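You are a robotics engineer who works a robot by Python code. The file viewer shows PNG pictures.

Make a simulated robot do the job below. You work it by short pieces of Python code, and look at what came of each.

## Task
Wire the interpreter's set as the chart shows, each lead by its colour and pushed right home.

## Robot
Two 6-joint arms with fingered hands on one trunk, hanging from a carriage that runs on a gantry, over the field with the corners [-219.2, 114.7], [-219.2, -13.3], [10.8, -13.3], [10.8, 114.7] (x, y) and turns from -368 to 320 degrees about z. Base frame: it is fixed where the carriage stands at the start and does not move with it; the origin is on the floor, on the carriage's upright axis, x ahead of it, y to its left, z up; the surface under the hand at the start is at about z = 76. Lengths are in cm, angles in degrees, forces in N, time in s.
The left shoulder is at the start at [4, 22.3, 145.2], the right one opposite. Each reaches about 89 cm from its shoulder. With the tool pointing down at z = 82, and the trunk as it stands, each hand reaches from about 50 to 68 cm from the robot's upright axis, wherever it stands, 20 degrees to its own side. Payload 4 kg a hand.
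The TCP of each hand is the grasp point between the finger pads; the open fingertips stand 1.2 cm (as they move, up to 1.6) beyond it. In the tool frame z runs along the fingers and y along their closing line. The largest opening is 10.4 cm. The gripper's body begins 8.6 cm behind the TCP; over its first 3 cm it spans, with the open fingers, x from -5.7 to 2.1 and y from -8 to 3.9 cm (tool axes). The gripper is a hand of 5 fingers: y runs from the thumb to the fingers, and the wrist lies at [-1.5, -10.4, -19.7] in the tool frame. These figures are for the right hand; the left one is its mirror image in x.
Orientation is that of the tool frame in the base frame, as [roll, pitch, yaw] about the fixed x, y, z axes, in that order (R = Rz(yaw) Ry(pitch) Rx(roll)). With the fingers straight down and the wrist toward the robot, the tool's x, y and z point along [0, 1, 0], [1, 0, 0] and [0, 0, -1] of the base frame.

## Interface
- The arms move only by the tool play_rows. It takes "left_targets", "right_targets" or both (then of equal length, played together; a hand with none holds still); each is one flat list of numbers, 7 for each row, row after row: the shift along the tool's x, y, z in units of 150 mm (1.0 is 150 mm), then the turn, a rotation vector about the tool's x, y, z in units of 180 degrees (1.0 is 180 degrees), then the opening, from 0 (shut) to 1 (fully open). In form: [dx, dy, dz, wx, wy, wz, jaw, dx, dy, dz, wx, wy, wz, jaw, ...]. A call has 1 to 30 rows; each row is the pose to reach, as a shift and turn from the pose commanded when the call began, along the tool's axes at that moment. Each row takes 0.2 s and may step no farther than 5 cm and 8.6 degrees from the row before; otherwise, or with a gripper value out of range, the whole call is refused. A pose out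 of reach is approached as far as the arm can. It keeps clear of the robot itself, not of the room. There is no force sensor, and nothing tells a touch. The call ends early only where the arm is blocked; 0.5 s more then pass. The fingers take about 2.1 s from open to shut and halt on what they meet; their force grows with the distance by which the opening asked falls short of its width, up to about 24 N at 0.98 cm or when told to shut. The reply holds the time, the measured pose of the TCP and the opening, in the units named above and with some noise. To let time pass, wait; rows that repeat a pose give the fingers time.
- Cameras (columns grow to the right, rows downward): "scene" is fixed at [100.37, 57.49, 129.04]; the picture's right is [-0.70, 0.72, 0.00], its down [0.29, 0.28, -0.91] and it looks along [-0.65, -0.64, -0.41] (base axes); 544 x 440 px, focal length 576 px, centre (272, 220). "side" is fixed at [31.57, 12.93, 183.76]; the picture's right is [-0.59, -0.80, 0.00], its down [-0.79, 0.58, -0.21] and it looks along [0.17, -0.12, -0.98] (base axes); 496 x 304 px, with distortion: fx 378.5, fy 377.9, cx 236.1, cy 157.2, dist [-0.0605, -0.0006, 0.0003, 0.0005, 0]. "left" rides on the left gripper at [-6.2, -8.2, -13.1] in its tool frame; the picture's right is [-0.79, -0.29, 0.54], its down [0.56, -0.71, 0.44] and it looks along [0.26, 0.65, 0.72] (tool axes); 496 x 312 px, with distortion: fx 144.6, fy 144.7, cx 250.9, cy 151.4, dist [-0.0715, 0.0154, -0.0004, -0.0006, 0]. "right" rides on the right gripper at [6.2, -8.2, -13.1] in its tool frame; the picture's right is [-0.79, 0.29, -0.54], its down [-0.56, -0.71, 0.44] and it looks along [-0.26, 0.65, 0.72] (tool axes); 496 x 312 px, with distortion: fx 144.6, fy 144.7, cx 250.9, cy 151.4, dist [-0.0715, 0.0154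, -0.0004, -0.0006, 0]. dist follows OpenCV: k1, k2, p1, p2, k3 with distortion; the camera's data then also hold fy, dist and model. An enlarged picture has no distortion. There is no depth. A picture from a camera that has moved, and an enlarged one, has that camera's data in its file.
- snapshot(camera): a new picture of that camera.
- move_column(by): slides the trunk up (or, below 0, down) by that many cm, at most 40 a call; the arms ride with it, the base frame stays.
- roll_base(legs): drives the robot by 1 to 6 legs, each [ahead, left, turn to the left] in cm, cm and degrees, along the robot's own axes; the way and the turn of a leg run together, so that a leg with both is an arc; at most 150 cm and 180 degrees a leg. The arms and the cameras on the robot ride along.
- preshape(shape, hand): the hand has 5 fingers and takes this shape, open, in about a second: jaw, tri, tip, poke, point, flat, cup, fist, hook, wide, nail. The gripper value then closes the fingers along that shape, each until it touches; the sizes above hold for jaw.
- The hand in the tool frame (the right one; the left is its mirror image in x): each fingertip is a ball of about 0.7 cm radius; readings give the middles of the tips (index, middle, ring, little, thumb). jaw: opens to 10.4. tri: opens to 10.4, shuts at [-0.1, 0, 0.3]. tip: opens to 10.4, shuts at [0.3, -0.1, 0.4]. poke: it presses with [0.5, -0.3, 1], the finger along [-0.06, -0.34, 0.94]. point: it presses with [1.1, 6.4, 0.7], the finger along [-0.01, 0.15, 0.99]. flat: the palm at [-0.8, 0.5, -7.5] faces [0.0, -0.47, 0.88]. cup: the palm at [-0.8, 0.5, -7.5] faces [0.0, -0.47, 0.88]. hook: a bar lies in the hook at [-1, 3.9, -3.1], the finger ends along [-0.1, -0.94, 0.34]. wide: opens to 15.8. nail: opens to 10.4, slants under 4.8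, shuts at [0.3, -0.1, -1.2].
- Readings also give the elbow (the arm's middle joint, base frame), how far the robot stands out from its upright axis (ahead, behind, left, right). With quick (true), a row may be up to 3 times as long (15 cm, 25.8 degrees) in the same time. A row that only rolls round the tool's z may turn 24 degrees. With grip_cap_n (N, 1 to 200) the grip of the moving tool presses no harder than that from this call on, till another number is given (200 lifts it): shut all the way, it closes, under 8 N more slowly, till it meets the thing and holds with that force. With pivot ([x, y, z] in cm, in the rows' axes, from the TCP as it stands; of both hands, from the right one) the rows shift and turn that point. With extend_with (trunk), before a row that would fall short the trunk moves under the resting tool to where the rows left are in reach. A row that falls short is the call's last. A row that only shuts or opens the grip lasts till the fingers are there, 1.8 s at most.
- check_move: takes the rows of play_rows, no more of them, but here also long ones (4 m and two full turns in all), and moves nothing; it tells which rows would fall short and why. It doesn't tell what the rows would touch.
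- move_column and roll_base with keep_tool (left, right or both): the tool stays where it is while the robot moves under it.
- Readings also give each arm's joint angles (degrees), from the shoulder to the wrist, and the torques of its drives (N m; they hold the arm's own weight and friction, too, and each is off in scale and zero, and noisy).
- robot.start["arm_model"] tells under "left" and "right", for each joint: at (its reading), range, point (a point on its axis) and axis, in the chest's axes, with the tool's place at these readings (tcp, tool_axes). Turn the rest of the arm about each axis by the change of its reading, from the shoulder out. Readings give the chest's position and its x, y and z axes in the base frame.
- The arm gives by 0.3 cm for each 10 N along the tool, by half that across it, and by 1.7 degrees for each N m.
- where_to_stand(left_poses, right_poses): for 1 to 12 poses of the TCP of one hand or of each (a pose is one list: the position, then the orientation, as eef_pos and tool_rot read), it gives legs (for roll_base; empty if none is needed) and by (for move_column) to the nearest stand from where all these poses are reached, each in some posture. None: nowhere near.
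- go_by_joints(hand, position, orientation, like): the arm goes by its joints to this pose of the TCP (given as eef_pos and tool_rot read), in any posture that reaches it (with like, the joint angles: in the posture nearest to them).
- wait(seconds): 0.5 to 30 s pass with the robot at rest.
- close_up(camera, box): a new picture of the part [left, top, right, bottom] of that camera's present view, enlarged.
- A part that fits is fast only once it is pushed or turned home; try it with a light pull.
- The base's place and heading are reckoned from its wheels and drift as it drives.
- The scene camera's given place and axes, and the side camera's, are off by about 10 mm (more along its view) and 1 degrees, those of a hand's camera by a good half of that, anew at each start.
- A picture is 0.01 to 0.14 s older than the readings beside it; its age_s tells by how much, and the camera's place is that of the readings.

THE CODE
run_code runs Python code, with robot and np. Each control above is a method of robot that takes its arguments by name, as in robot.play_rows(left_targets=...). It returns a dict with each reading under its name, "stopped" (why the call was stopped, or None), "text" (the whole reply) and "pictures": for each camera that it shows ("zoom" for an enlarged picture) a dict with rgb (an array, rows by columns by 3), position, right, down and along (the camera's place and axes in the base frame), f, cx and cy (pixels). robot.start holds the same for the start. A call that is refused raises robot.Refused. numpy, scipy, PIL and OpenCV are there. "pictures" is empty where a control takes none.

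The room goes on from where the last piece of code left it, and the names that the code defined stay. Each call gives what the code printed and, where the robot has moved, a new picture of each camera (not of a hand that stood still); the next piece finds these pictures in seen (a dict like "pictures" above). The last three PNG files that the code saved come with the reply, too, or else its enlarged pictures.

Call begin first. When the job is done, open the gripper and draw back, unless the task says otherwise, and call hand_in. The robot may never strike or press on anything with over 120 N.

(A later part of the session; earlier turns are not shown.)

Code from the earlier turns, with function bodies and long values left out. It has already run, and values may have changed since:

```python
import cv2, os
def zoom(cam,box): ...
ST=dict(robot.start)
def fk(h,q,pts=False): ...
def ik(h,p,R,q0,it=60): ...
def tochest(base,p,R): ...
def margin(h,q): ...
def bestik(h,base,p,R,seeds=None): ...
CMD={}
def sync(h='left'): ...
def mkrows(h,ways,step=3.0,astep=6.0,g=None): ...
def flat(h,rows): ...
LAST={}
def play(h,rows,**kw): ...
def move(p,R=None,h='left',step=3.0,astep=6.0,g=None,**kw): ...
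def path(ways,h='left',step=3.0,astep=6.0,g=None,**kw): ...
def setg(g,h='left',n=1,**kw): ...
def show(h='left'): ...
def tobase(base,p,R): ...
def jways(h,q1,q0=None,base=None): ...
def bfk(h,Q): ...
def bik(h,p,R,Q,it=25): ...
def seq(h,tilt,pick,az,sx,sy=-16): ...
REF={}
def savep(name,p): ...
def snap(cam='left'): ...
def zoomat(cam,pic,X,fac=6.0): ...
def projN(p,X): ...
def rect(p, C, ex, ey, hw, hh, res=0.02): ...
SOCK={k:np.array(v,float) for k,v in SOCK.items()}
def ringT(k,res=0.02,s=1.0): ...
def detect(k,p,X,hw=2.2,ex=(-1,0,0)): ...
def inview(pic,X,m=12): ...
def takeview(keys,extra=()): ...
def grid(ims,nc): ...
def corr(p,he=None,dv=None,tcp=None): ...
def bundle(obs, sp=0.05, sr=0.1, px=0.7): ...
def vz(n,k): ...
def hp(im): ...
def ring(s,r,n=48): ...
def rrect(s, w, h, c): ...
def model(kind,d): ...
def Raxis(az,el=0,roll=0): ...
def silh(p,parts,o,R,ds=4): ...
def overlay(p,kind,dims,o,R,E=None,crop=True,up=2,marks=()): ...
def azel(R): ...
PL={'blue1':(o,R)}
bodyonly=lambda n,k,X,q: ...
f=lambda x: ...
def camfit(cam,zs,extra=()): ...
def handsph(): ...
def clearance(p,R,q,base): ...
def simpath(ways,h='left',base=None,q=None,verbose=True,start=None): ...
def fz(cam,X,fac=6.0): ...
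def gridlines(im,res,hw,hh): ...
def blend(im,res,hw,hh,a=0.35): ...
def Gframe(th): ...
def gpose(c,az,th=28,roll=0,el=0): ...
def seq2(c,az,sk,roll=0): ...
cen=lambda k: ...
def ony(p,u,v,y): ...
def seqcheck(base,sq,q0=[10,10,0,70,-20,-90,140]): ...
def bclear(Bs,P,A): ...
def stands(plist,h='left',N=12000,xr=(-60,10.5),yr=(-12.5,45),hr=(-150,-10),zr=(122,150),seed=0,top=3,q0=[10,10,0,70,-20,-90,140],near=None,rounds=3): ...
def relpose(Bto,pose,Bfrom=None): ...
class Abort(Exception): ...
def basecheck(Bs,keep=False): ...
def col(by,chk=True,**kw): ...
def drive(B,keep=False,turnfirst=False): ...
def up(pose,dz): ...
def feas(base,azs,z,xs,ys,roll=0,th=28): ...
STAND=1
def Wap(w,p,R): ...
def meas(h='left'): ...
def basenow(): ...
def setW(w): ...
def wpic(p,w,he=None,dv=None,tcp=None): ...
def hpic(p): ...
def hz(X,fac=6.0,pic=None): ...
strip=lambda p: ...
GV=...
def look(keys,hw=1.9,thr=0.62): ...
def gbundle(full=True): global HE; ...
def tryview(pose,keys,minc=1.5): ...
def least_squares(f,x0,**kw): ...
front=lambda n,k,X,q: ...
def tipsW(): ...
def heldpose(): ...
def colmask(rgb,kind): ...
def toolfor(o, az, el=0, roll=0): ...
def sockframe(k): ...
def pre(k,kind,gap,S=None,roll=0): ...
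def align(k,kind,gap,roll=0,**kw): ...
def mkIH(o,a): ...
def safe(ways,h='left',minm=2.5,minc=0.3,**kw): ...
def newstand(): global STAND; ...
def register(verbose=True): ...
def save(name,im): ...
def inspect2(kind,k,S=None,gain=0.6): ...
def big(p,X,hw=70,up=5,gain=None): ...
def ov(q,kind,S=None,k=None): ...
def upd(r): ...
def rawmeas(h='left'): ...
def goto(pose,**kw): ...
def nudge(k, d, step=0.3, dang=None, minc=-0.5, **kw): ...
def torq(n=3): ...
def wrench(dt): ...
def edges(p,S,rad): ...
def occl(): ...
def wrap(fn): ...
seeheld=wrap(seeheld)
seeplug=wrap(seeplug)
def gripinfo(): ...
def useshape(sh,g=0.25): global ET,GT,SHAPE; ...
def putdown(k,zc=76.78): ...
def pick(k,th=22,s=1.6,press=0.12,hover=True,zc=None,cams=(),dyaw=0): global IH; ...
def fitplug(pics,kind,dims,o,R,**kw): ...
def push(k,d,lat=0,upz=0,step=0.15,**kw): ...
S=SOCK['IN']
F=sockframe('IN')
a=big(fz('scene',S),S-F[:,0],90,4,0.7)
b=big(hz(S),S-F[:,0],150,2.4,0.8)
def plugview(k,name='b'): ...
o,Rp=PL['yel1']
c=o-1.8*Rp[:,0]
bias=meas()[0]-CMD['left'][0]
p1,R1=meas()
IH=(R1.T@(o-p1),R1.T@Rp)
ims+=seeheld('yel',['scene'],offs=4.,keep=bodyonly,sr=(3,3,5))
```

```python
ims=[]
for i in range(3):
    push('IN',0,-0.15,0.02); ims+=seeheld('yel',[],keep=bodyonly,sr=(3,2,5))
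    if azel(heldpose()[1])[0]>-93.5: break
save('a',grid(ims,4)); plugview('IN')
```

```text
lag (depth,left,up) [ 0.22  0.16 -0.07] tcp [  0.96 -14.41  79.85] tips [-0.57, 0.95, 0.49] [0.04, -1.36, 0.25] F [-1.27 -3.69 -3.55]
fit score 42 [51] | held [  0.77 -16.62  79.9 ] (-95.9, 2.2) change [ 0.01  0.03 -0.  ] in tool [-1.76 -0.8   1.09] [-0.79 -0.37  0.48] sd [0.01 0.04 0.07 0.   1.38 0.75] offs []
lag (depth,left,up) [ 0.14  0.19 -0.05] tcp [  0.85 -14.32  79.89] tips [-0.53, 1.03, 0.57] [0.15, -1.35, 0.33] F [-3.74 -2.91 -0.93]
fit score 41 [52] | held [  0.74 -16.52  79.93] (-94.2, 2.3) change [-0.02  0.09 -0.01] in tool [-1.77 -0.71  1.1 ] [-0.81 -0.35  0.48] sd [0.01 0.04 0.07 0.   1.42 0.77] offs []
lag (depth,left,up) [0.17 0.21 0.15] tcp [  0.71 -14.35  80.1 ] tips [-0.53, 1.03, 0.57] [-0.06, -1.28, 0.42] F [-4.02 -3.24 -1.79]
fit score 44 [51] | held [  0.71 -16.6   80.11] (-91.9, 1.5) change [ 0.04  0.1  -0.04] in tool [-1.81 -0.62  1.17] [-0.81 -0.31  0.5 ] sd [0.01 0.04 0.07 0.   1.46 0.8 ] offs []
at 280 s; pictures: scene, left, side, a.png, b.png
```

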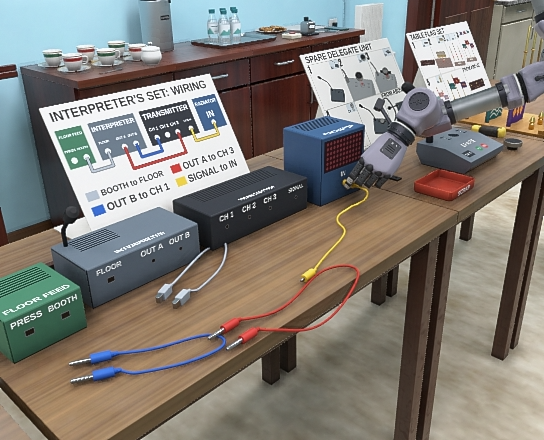

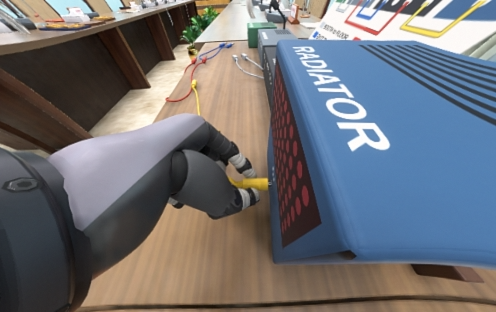

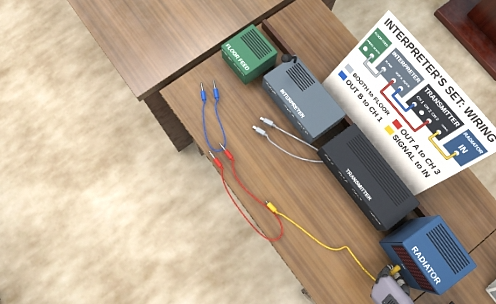

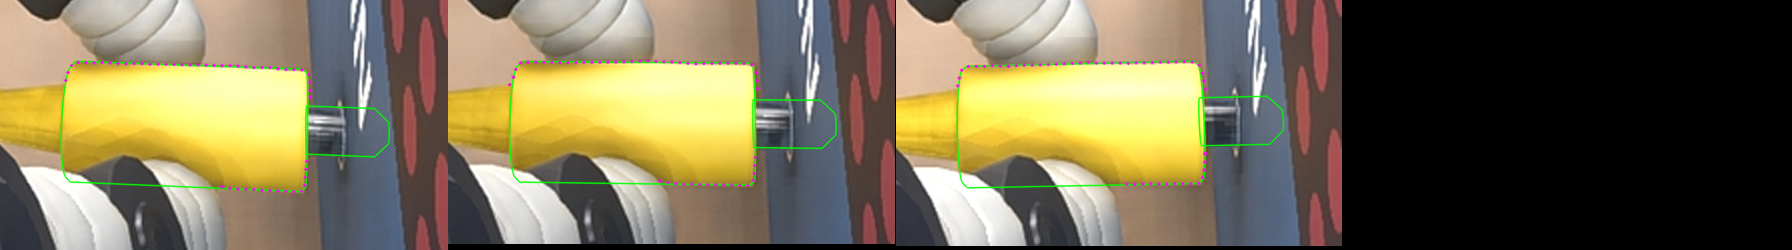

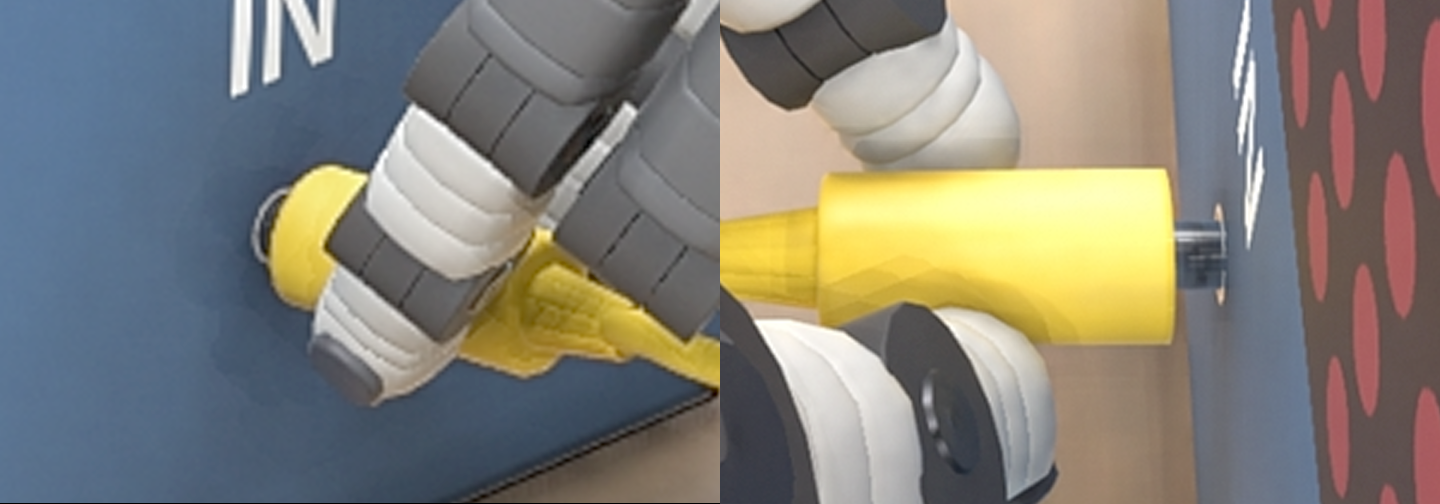

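```python
ims=[]; T0=np.array(ST['left_joint torques'])
for i in range(3):
    push('IN',0.3,0,0); ims+=seeheld('yel',[],keep=bodyonly,sr=(3,2,5)); gripinfo()
save('a',grid(ims,4)); plugview('IN')
```

```text
lag (depth,left,up) [-0.13  0.12 -0.  ] tcp [  0.62 -14.34  79.96] tips [-0.62, 0.99, 0.34] [-0.06, -1.28, 0.42] F [ 1.39 -6.03 -3.04]
fit score 42 [49] | held [  0.67 -16.5   79.96] (-91.0, 1.1) change [-0.09  0.04  0.01] in tool [-1.75 -0.56  1.12] [-0.81 -0.3   0.5 ] sd [0.01 0.04 0.07 0.   1.43 0.79] offs []
gap 0.76 tip dist 2.34 s -1.77 -1.51 radial 1.07 1.26 tips above axis -0.1 lean 30.3
lag (depth,left,up) [-0.32  0.07 -0.01] tcp [  0.57 -14.45  79.95] tips [-0.55, 0.97, 0.54] [0.19, -1.15, 0.29] F [-1.   -9.22 -3.77]
fit score 45 [52] | held [  0.64 -16.5   79.9 ] (-92.2, 1.1) change [-0.11  0.02 -0.06] in tool [-1.64 -0.5   1.12] [-0.81 -0.32  0.5 ] sd [0.01 0.04 0.07 0.   1.37 0.76] offs []
gap 0.59 tip dist 2.26 s -1.64 -1.69 radial 1.01 1.27 tips above axis -0.16 lean 30.1
lag (depth,left,up) [-0.45  0.19 -0.11] tcp [  0.68 -14.63  79.84] tips [-0.55, 0.97, 0.54] [0.2, -1.17, 0.32] F [ -0.9  -11.13  -2.25]
fit score 42 [51] | held [  0.77 -16.57  79.76] (-92.3, 1.7) change [-0.11  0.02 -0.02] in tool [-1.55 -0.45  1.08] [-0.81 -0.32  0.49] sd [0.01 0.04 0.07 0.   1.34 0.77] offs []
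gap 0.57 tip dist 2.28 s -1.53 -1.57 radial 0.98 1.31 tips above axis -0.13 lean 29.2
at 282 s; pictures: scene, left, side, a.png, b.png
```

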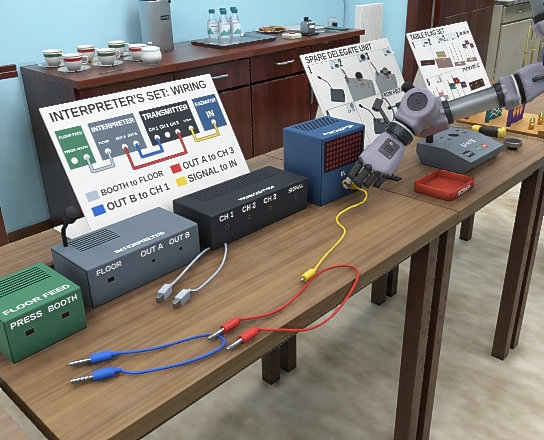

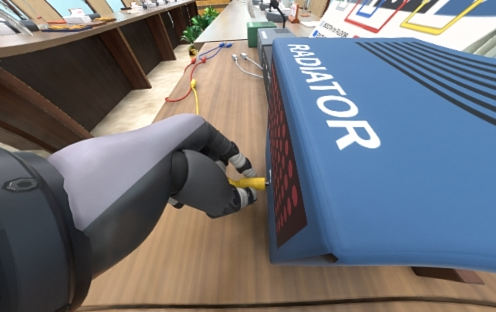

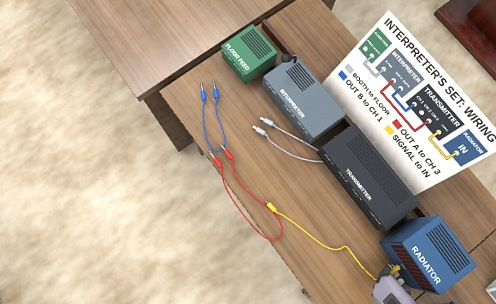

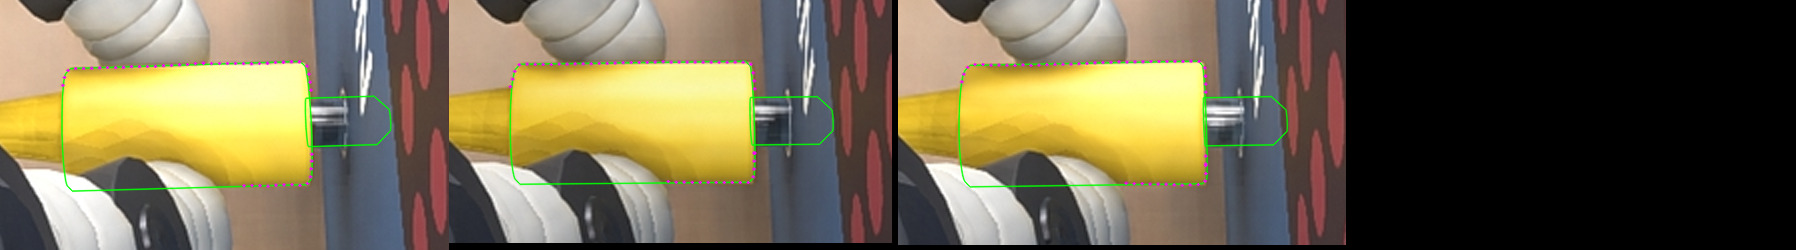

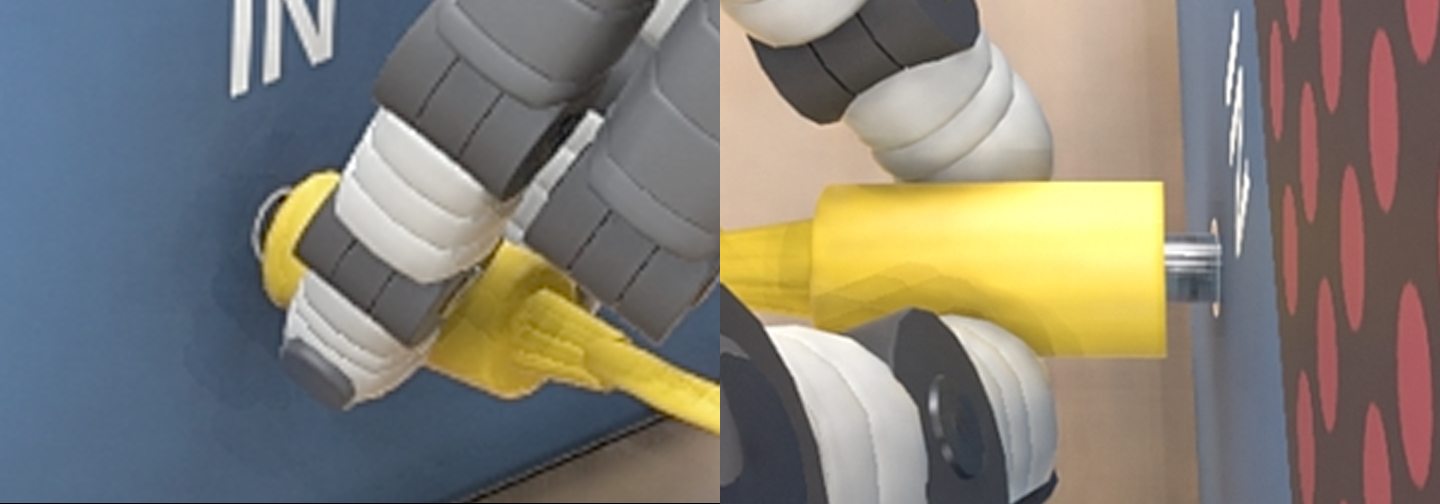

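```python
ims=[]; setg(0.0,n=3,grip_cap_n=30)
for i in range(3):
    push('IN',0.3,-0.04,0); ims+=seeheld('yel',[],keep=bodyonly,sr=(3,2,5)); gripinfo()
    T=np.array(ST['left_fingertips'])
    if (IH[1].T@(T[0]-IH[0]))[0]>-1.05: break
save('a',grid(ims,4)); plugview('IN')
```

```text
lag (depth,left,up) [-0.33  0.27  0.12] tcp [  0.7  -15.05  80.08] tips [-0.57, 0.96, 0.37] [0.16, -0.93, 0.27] F [ -2.13 -13.32  -5.14]
fit score 41 [47] | held [  0.8  -16.96  80.  ] (-92.9, 0.7) change [-0.03  0.01 -0.  ] in tool [-1.52 -0.43  1.07] [-0.8  -0.33  0.5 ] sd [0.01 0.04 0.07 0.   1.4  0.79] offs []
gap 0.54 tip dist 2.03 s -1.57 -1.58 radial 0.93 1.1 tips above axis -0.05 lean 30.1
lag (depth,left,up) [-0.67  0.06 -0.03] tcp [  0.45 -14.99  79.93] tips [-0.57, 1.03, 0.51] [0.1, -0.92, 0.22] F [ -1.06 -14.77  -4.08]
fit score 42 [48] | held [  0.65 -16.92  79.82] (-91.9, 0.4) change [ 0.02  0.1  -0.02] in tool [-1.55 -0.34  1.11] [-0.8  -0.31  0.51] sd [0.01 0.04 0.07 0.   1.41 0.81] offs []
gap 0.55 tip dist 2.08 s -1.52 -1.6 radial 0.95 1.14 tips above axis -0.07 lean 30.5
lag (depth,left,up) [-0.61  0.02 -0.04] tcp [  0.36 -15.36  79.92] tips [-0.57, 1.03, 0.51] [0.1, -0.92, 0.22] F [ -2.01 -17.84  -5.22]
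fit score 43 [49] | held [  0.58 -17.24  79.8 ] (-91.6, -0.4) change [-0.05  0.03  0.  ] in tool [-1.52 -0.3   1.09] [-0.8  -0.3   0.52] sd [0.01 0.04 0.07 0.   1.42 0.81] offs []
gap 0.6 tip dist 2.08 s -1.47 -1.56 radial 0.93 1.16 tips above axis -0.09 lean 31.3
at 285 s; pictures: scene, left, side, a.png, b.png
```

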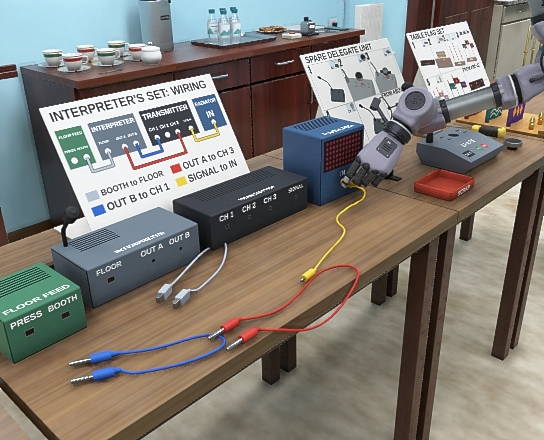

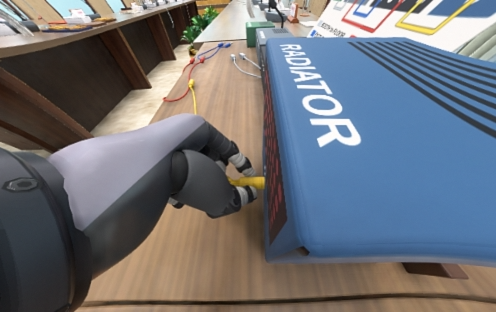

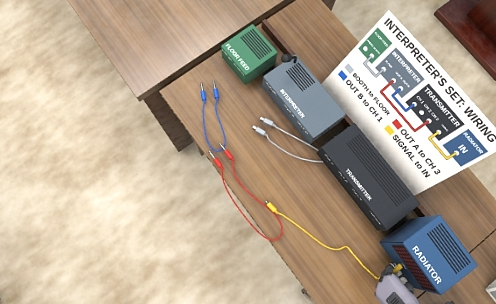

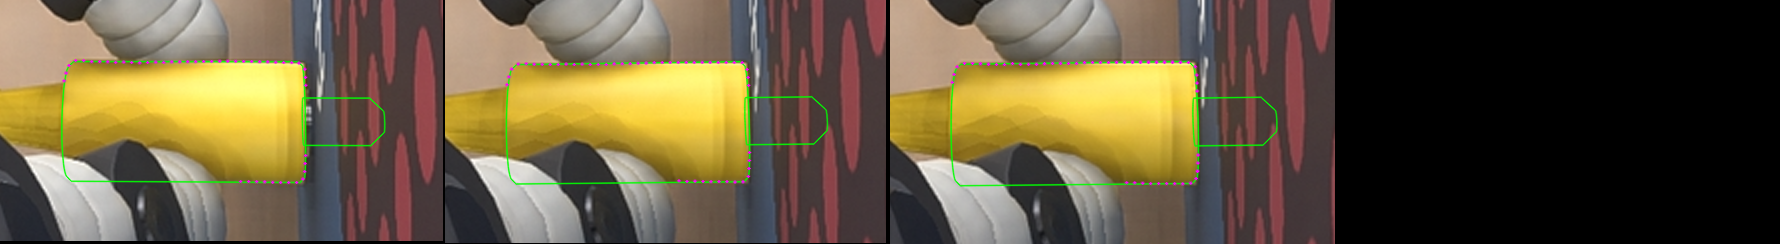

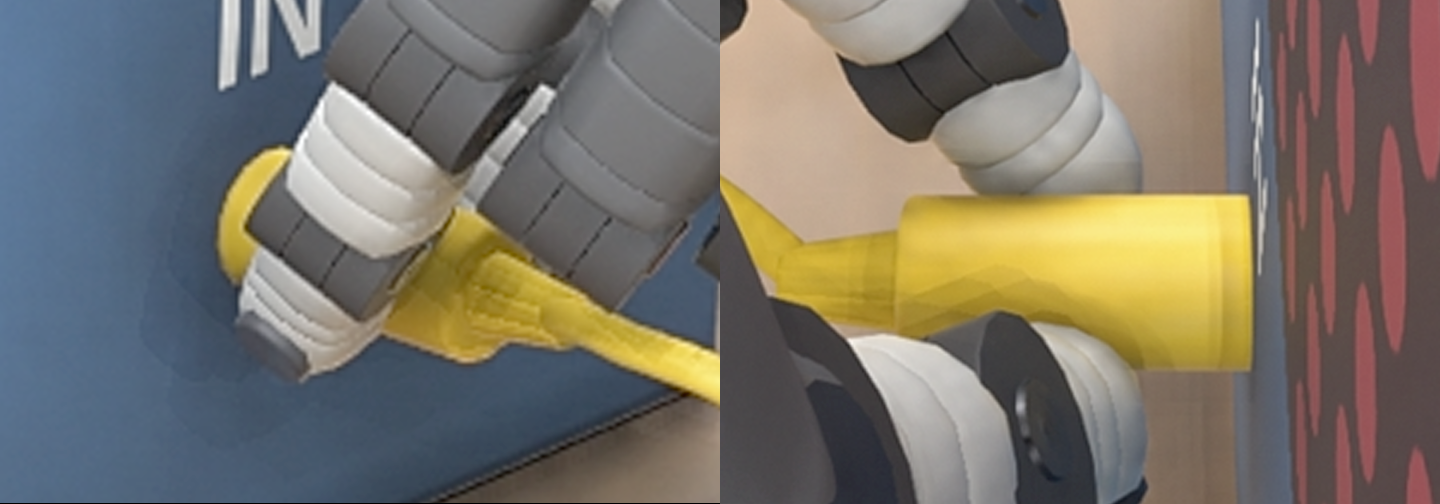

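```python
push('IN',-0.7,0,0,step=0.2); setg(0.0,n=2,grip_cap_n=8); push('IN',-0.2,0,0); plugview('IN','a')
push('IN',0.2,0,0); setg(0.24,n=2,grip_cap_n=200); nudge('IN',[-3.0,0,2.5],step=1.0); snap(); plugview('IN','b')
a=zoom('scene',[280,110,380,210]); save('c',np.hstack([a['rgb'],cv2.addWeighted(a['rgb'],.5,REF['s4']['rgb'],.5,0)]))
```

```text
lag (depth,left,up) [0.   0.07 0.01] tcp [  0.41 -15.27  79.97] tips [-0.57, 1.03, 0.51] [0.02, -1.15, 0.23] F [-0.49 -5.62 -1.48]
lag (depth,left,up) [-0.01  0.09 -0.11] tcp [  0.44 -15.05  79.85] tips [-0.6, 0.97, 0.48] [0.0, -1.17, 0.34] F [ 0.18 -1.59  0.28]
lag (depth,left,up) [-0.16  0.15 -0.07] tcp [  0.5  -15.11  79.89] tips [-0.6, 0.97, 0.48] [0.0, -1.17, 0.34] F [-0.96 -7.2  -2.55]
sim: margin 27.3 err 0.0 q [-36.  21. 105. -26. -40. 115.] clear (2.6, 'cam', 'rad')
at 291 s; pictures: scene, left, side, a.png, b.png, c.png
```

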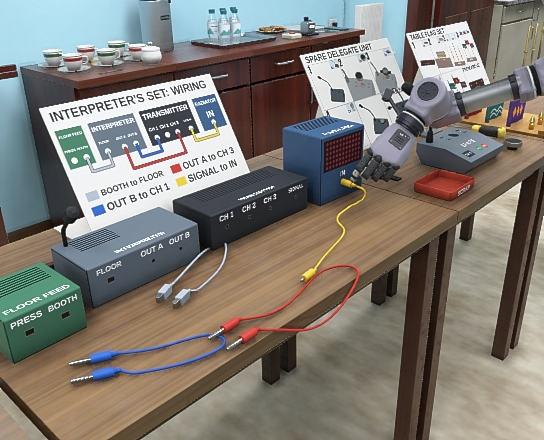

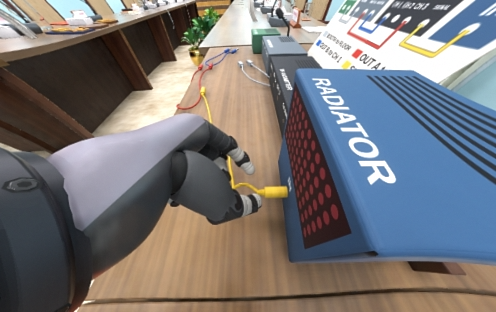

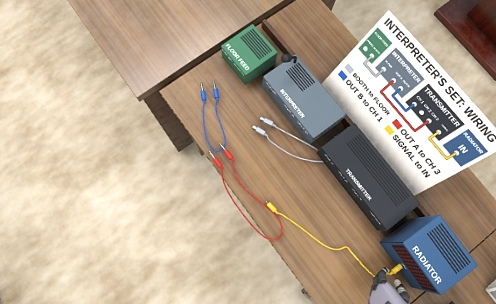

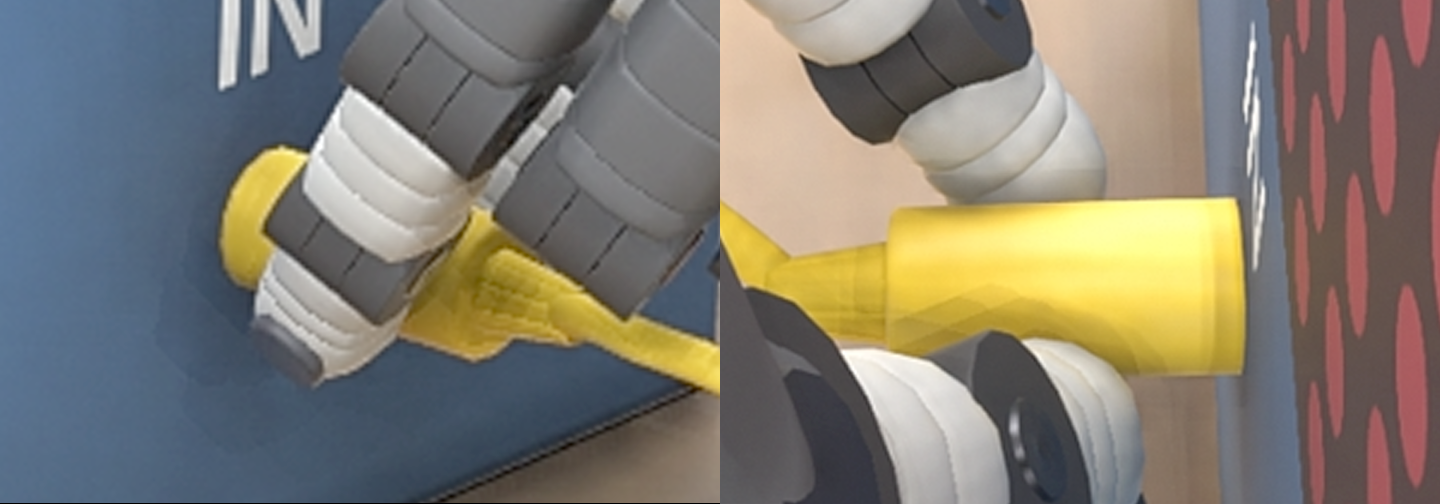

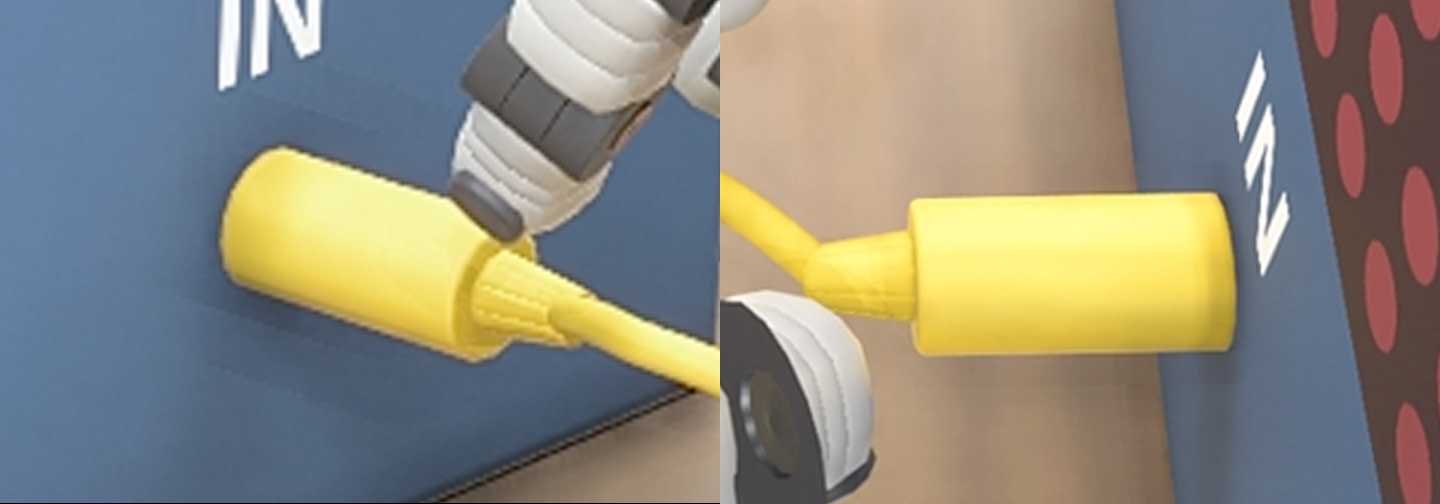

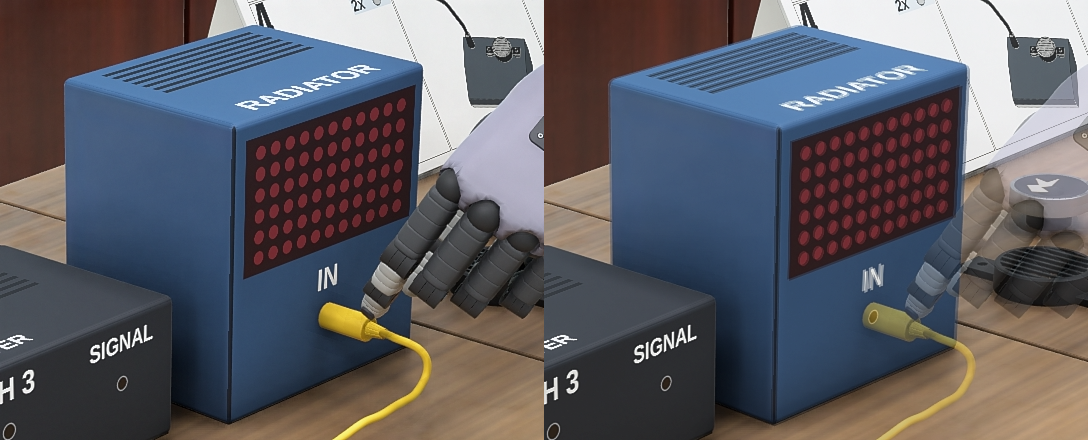

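```python
for v in GV: 
    if v['stand']==STAND: v['obs']=[]
def topview(C,hw,hh,fac=4,z=76.8,res=0.03,name=None):
    p=fz('side',[C[0],C[1],z],fac); im=blend(rect(p,[C[0],C[1],z],[1,0,0],[0,-1,0],hw,hh,res),res,hw,hh,0.25)
    if name: save(name,im)
    return im
safe([gpose([3,-8,86],-88,30,3)],step=2)
topview([30,-1],12,8,name='a'); savep('b',fz('scene',[28,-1,77],4))
```

```text
sim: margin 19.9 err 0.01 q [-46.  39. 111. -21. -42. 128.] clear (5.7, 'thumb', 'rad')
at 292 s; pictures: scene, left, side, a.png, b.png
```

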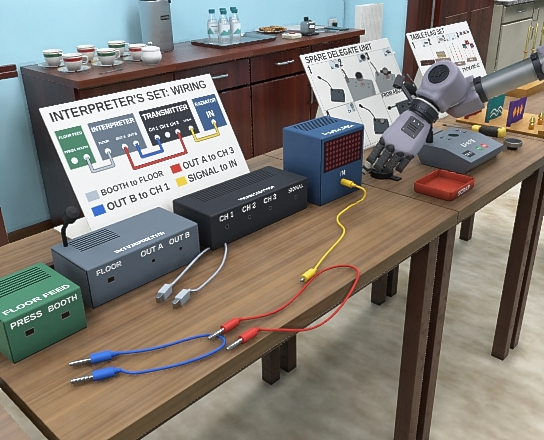

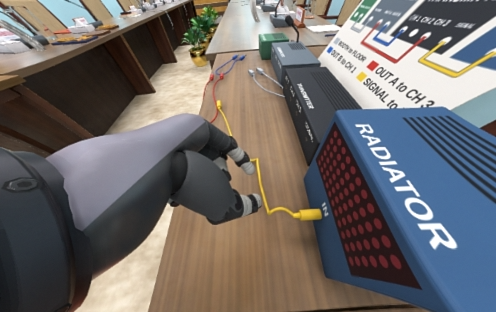

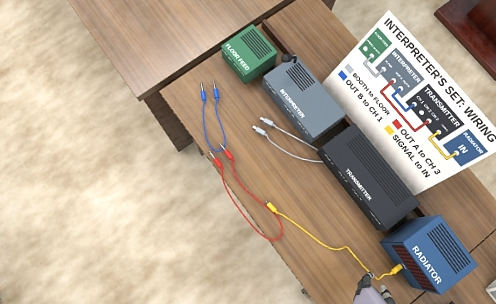

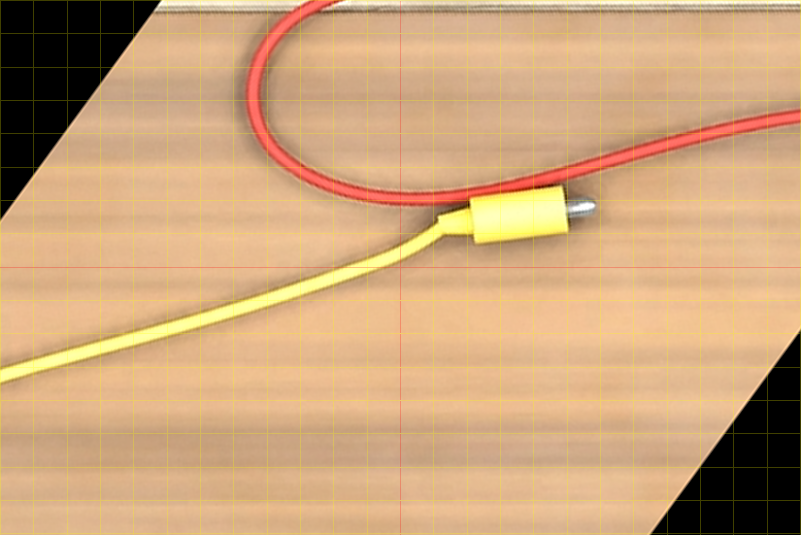

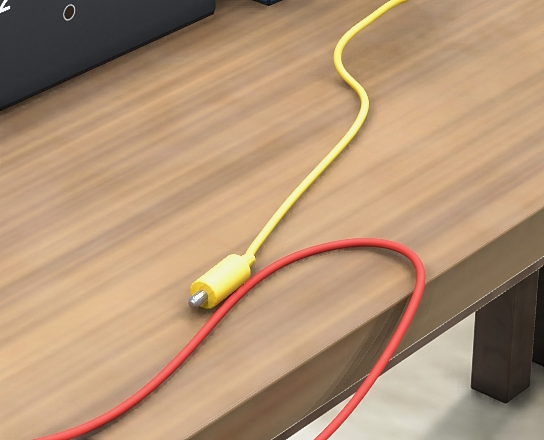

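```python
PL['yel2']=(np.array([35.0,0.72,76.78]),Raxis(7)); c=cen('yel2')
sq=[gpose(c+[0,0,0.4],7,15),gpose(c+[0,0,5],7,15),gpose([30,-5,77],-35,15),gpose([30,-5,78.6],-35,18),gpose(SOCK['SIG']+[0,9,1],-90,18,-10),gpose(SOCK['SIG']+[0,1.5,0],-90,18,-15),gpose(SOCK['SIG']+[0,1.5,0],-84,32,-10)]
seqcheck(basenow(),sq)
B=stands(sq,near=basenow(),top=2)
```

```text
sim: margin 15.0 err 7.19 q [ 40.  32.  17.  -5. -76. 142.] clear (5.2, 'hand', 'table')
sim: margin 9.1 err 5.17 q [ 35.  28.  11. -18. -49. 124.] clear (2.7, 'hand', 'table')
sim: margin 27.6 err 0.0 q [ 26.  29.  30. -13. -57. 123.] clear (3.3, 'wrist2', 'rad')
sim: margin 40.3 err 0.01 q [-16.  40.  91.  18. -56.  85.] clear (1.5, 'wrist2', 'rad')
sim: margin 39.5 err 0.0 q [ -1.  30.  82.  16. -65.  76.] clear (1.2, 'thumb', 'trans')
sim: margin 40.2 err 0.0 q [ -9.  30.  86.  13. -48.  93.] clear (1.4, 'thumb', 'trans')
[-44.  -9. -67. 134.] score 12 mg 12 cl 3.1 [[15, 41, 33, 15, -83, 155], [-38, 41, 104, 0, -47, 131]]
[-44. -10. -63. 133.] score 12 mg 14 cl 2.9 [[16, 40, 38, 12, -87, 154], [-35, 39, 107, 2, -50, 124]]
at 292 s; pictures: none, as the robot has not moved
```

```python
safe([gpose([20,-6,86],-70,28,0)])
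drive((-44,-10,-62,133),keep=True); newstand(); look(['SIG','CH3','CH2','CH1'],hw=2.2); register()
c=cen('yel2'); safe([gpose([28,-3,84],-30,20)]); goto(gpose(c+[-1,-0.2,3],7,15))
ims=seeplug('yel2',['scene'],offs=4.,keep=bodyonly,sp=(.5,.5,.1),sr=(1,1,5)); save('a',grid(ims,2))
```

```text
sim: margin 22.2 err 0.0 q [-24.  47.  92.   4. -50. 123.] clear (9.0, 'thumb', 'rad')
basecheck (9.2, 'cam', 'rad') -3.8682522612864365
Traceback (most recent call last):
  File "code100", line 3, in <module>
    drive((-44,-10,-62,133),keep=True); newstand(); look(['SIG','CH3','CH2','CH1'],hw=2.2); register()
    ~~~~~^^^^^^^^^^^^^^^^^^^^^^^^^^^^^
  File "code31", line 32, in drive
    if c<0.8 or mm<2: raise Abort('drive')
                      ^^^^^^^^^^^^^^^^^^^^
Abort: drive
at 294 s; pictures: scene, left, side
```

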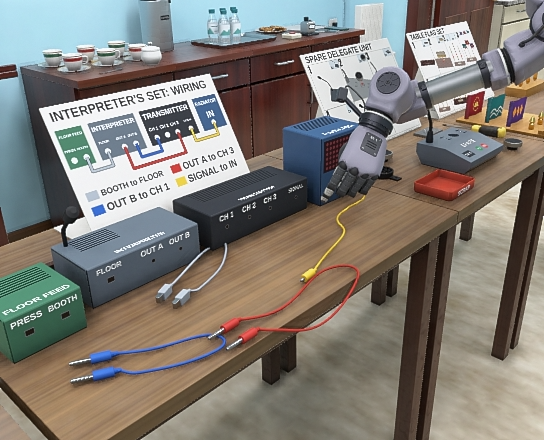

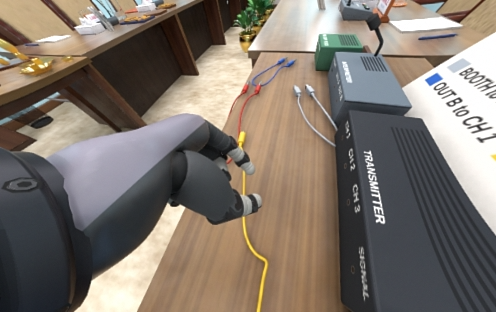

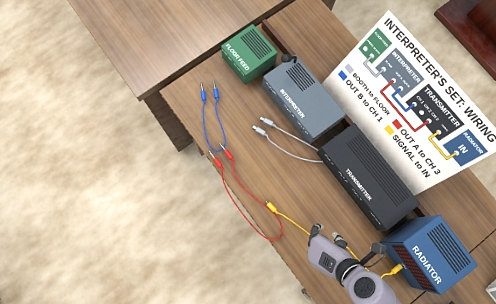

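```python
def relocate(B,cands):
    b0=np.array(basenow()); best=None
    for pose in cands:
        mm,me,q=simpath([pose],verbose=False)
        if me>0.3 or LAST['cl'][0]<1.5: continue
        zt=max(B[3],b0[3]); a=b0; cl=99
        for Bk in ([b0[0],b0[1],b0[2],zt],[B[0],B[1],b0[2],zt],[B[0],B[1],B[2],zt],B):
            Bk=np.array(Bk,float)
            for t in np.linspace(0,1,5)[1:]:
                b=a+(Bk-a)*t; q,e=ik('left',*tochest(b,*pose),q); mm=min(mm,margin('left',q) if e<0.3 else -e,80-q[1],q[3]-12); cl=min(cl,clearance(*pose,q,b)[0])
            a=Bk
        s=min(mm,cl*5)
        if best is None or s>best[0]: best=(s,pose)
    print('relocate score',round(best[0],1),best[1][0])
    if best[0]<4: raise Abort('no resting pose')
    safe([best[1]]); drive(B,keep=True); newstand()
relocate((-44,-10,-62,133),[gpose([x,y,85],az,20) for x in(22,27) for y in(-8,-11) for az in(-70,-55)])
look(['SIG','CH3','CH2','CH1'],hw=2.2); register()
c=cen('yel2'); safe([gpose([28,-4,84],-30,18)]); goto(gpose(c+[-1,-0.2,3],7,15))
ims=seeplug('yel2',['scene'],offs=4.,keep=bodyonly,sp=(.5,.5,.1),sr=(1,1,5)); save('a',grid(ims,2))
```

```text
relocate score 24.0 [ 26.8  -10.59  85.23]
sim: margin 46.3 err 0.01 q [  3.  36.  72.   3. -58.  97.] clear (4.8, 'wrist2', 'rad')
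basecheck (4.7, 'wrist2', 'rad') 36.283191848989986
basecheck (5.6, 'wrist2', 'rad') 37.48030885960145
base [-44.08 -10.07 -61.97 133.21]
CH3 0.72 CH2 0.68 CH1 0.59 
W [ 0.11  0.06 -0.08  0.19] rms px 0.6823930020600061 n 2
sim: margin 22.4 err 0.0 q [-19.  49.  93.  15. -90. 150.] clear (5.0, 'wrist2', 'rad')
sim: margin 16.0 err 0.01 q [ 11.  41.  51.  14. -95. 156.] clear (5.3, 'wrist2', 'rad')
fit score 84 [56, 54] | yel2 [34.92  0.91 76.7 ] (7.1, -0.0) moved [-0.08  0.19 -0.08]
at 303 s; pictures: scene, right, left, side, a.png
```

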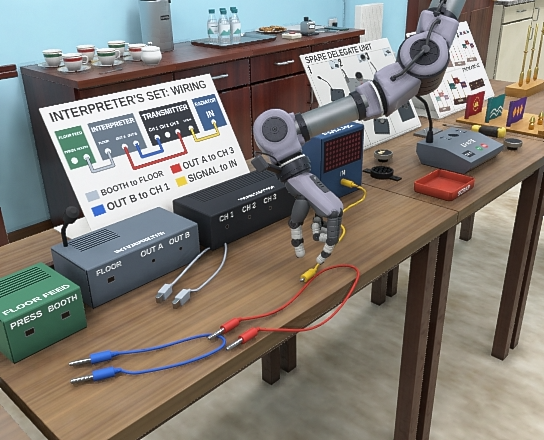

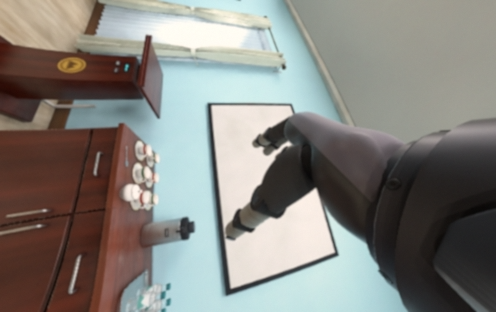

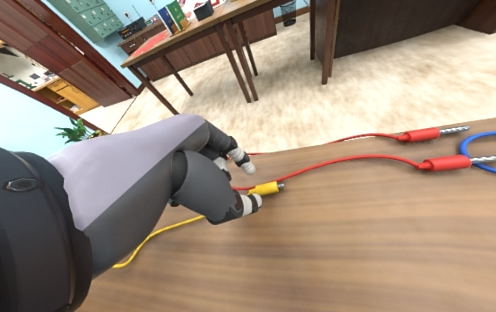

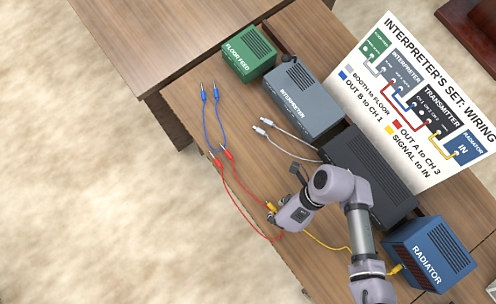

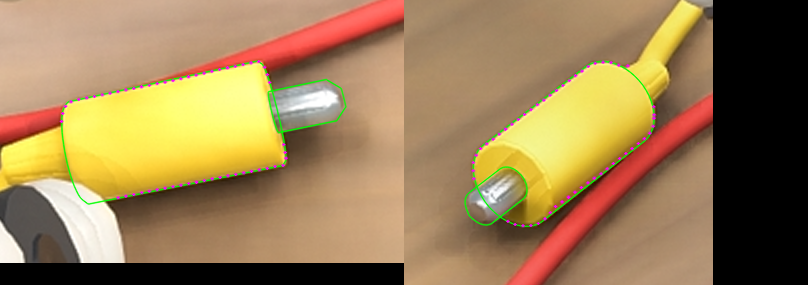

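```python
c=cen('yel2'); c[2]=77.3; bias=meas()[0]-CMD['left'][0]; print(bias)
safe([gpose(c-bias+[0,0,1.2],7,15),gpose(c-bias,7,15)],step=0.5); setg(0.11,n=2,grip_cap_n=3); snap(); print(tipsW()); a=fz('scene',c)
safe([gpose(c-bias+[0,-1.5,-0.1],2,15),gpose(c-bias+[-1.0,-4.5,-0.25],-18,15)],step=0.4,astep=2.5); snap(); b=fz('scene',c+[0,-3,0])
setg(0.24,n=2,grip_cap_n=200); p,R=CMD['left']; safe([(p+[-1,0,3.5],R)]); snap()
save('a',np.hstack([a['rgb'],b['rgb']])); save('b',blend(rect(hz([32,-4,77],4),[32,-4,76.78],[1,0,0],[0,-1,0],5,5),0.02,5,5))
```

```text
[ 0.07  0.   -0.03]
sim: margin 18.5 err 0.01 q [ 19.  38.  37.   9. -87. 153.] clear (3.0, 'hand', 'table')
[[33.23  1.99 77.16]
 [33.48 -0.62 77.38]]
sim: margin 21.4 err 0.0 q [  5.  37.  58.   5. -84. 142.] clear (2.8, 'hand', 'table')
sim: margin 23.3 err 0.0 q [ -1.  41.  71.  10. -92. 144.] clear (4.5, 'hand', 'table')
at 311 s; pictures: scene, left, side, a.png, b.png
```

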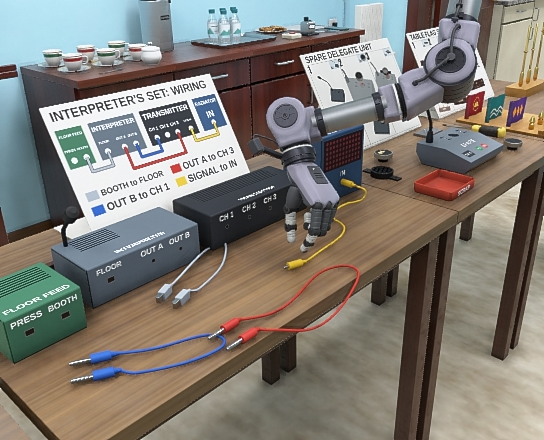

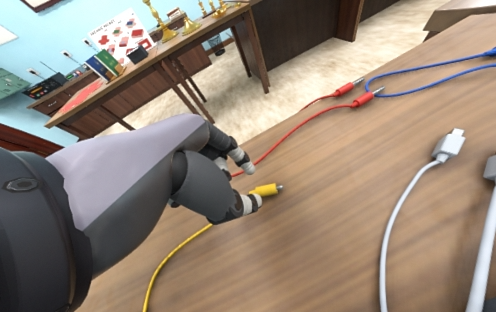

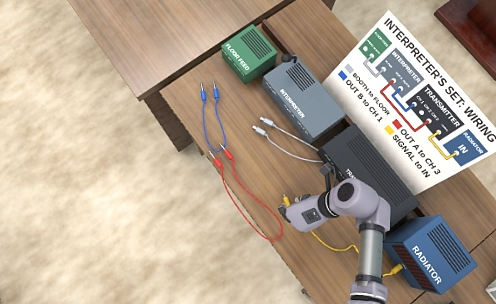

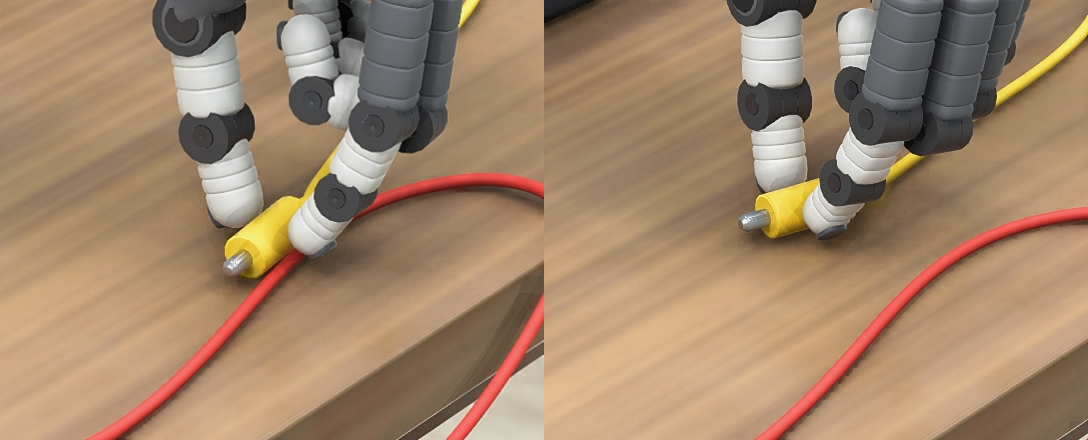

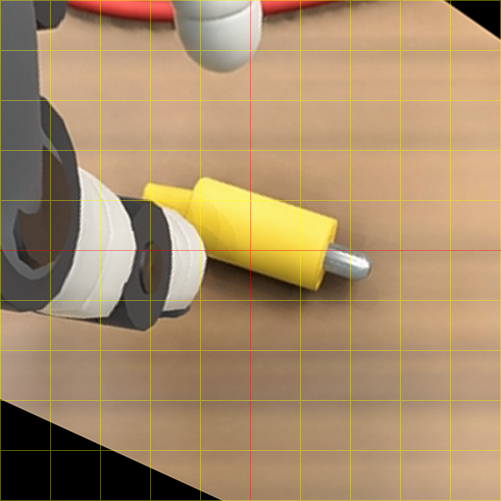

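```python
PL['yel2']=(np.array([33.5,-4.1,76.75]),Raxis(-19)); useshape('nail')
ims=pick('yel2',th=20,s=1.75,press=0.15,cams=['scene']); ims+=seeheld('yel',['scene'],offs=4.); gripinfo(); save('a',grid(ims,3))
```

```text
sim: margin 24.3 err 0.01 q [ -3.  38.  68.   4. -84. 148.] clear (3.0, 'hand', 'table')
fit score 90 [62, 56] | yel2 [33.57 -3.97 76.79] (-18.0, 0.3) moved [0.07 0.13 0.04]
sim: margin 25.4 err 0.0 q [  3.  35.  58.   1. -79. 146.] clear (0.9, 'hand', 'table')
sim: margin 25.6 err 0.01 q [  3.  35.  57.   1. -78. 146.] clear (0.6, 'hand', 'table')
0.25 lag 0.05 tips z [76.97 77.12] [7.99, 17.14, -0.1, 3.91, -1.89, -0.17, -0.16]
sim: margin 25.6 err 0.0 q [  4.  35.  56.   1. -78. 146.] clear (0.5, 'hand', 'table')
0.1 lag 0.12 tips z [76.89 77.04] [7.88, 16.38, 0.12, 4.44, -1.81, -0.1, -0.1]
sim: margin 25.7 err 0.0 q [  4.  35.  56.   0. -78. 146.] clear (0.3, 'hand', 'table')
-0.05 lag -0.04 tips z [76.57 76.73] [7.75, 17.15, 0.33, 3.85, -1.85, -0.18, -0.05]
sim: margin 25.7 err 0.0 q [  4.  35.  55.   0. -77. 146.] clear (0.2, 'hand', 'table')
-0.2 lag 0.07 tips z [76.54 76.7 ] [6.9, 16.62, -0.86, 3.98, -1.54, -0.06, -0.13]
sim: margin 25.7 err 0.01 q [  4.  34.  55.  -0. -77. 146.] clear (0.0, 'hand', 'table')
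-0.35 lag 0.28 tips z [76.6  76.75] [6.82, 14.91, -0.39, 3.14, -1.2, -0.03, -0.09]
1.14 [[-0.67, 0.93, -1.2], [1.02, -0.33, -4.73], [2.55, -0.71, -5.58], [4.23, -0.9, -6.2], [-0.09, -1.63, -1.31]] [76.65 76.71]
sim: margin 25.5 err 0.0 q [  3.  35.  58.   1. -79. 146.] clear (1.0, 'hand', 'table')
fit score 53 [61] | held [33.36 -3.91 77.25] (-19.5, -0.8) change [-0.02 -0.09 -0.25] in tool [-1.71 -0.61 -0.61] [-0.9  -0.25  0.35] sd [0.01 0.04 0.08 0.   2.1  1.04] offs []
gap 0.89 tip dist 2.51 s -1.54 -1.45 radial 1.2 1.33 tips above axis 0.14 lean 20.7
fit score 82 [60, 44] | held [33.35 -3.96 77.34] (-19.7, 0.1) change [ 0.   -0.04  0.09] in tool [-1.74 -0.65 -0.7 ] [-0.9  -0.26  0.34] sd [0.01 0.03 0.06 0.   0.34 0.23] offs [-3.56 -5.66]
gap 0.89 tip dist 2.51 s -1.55 -1.45 radial 1.23 1.28 tips above axis 0.07 lean 19.8
at 320 s; pictures: scene, left, side, a.png
```

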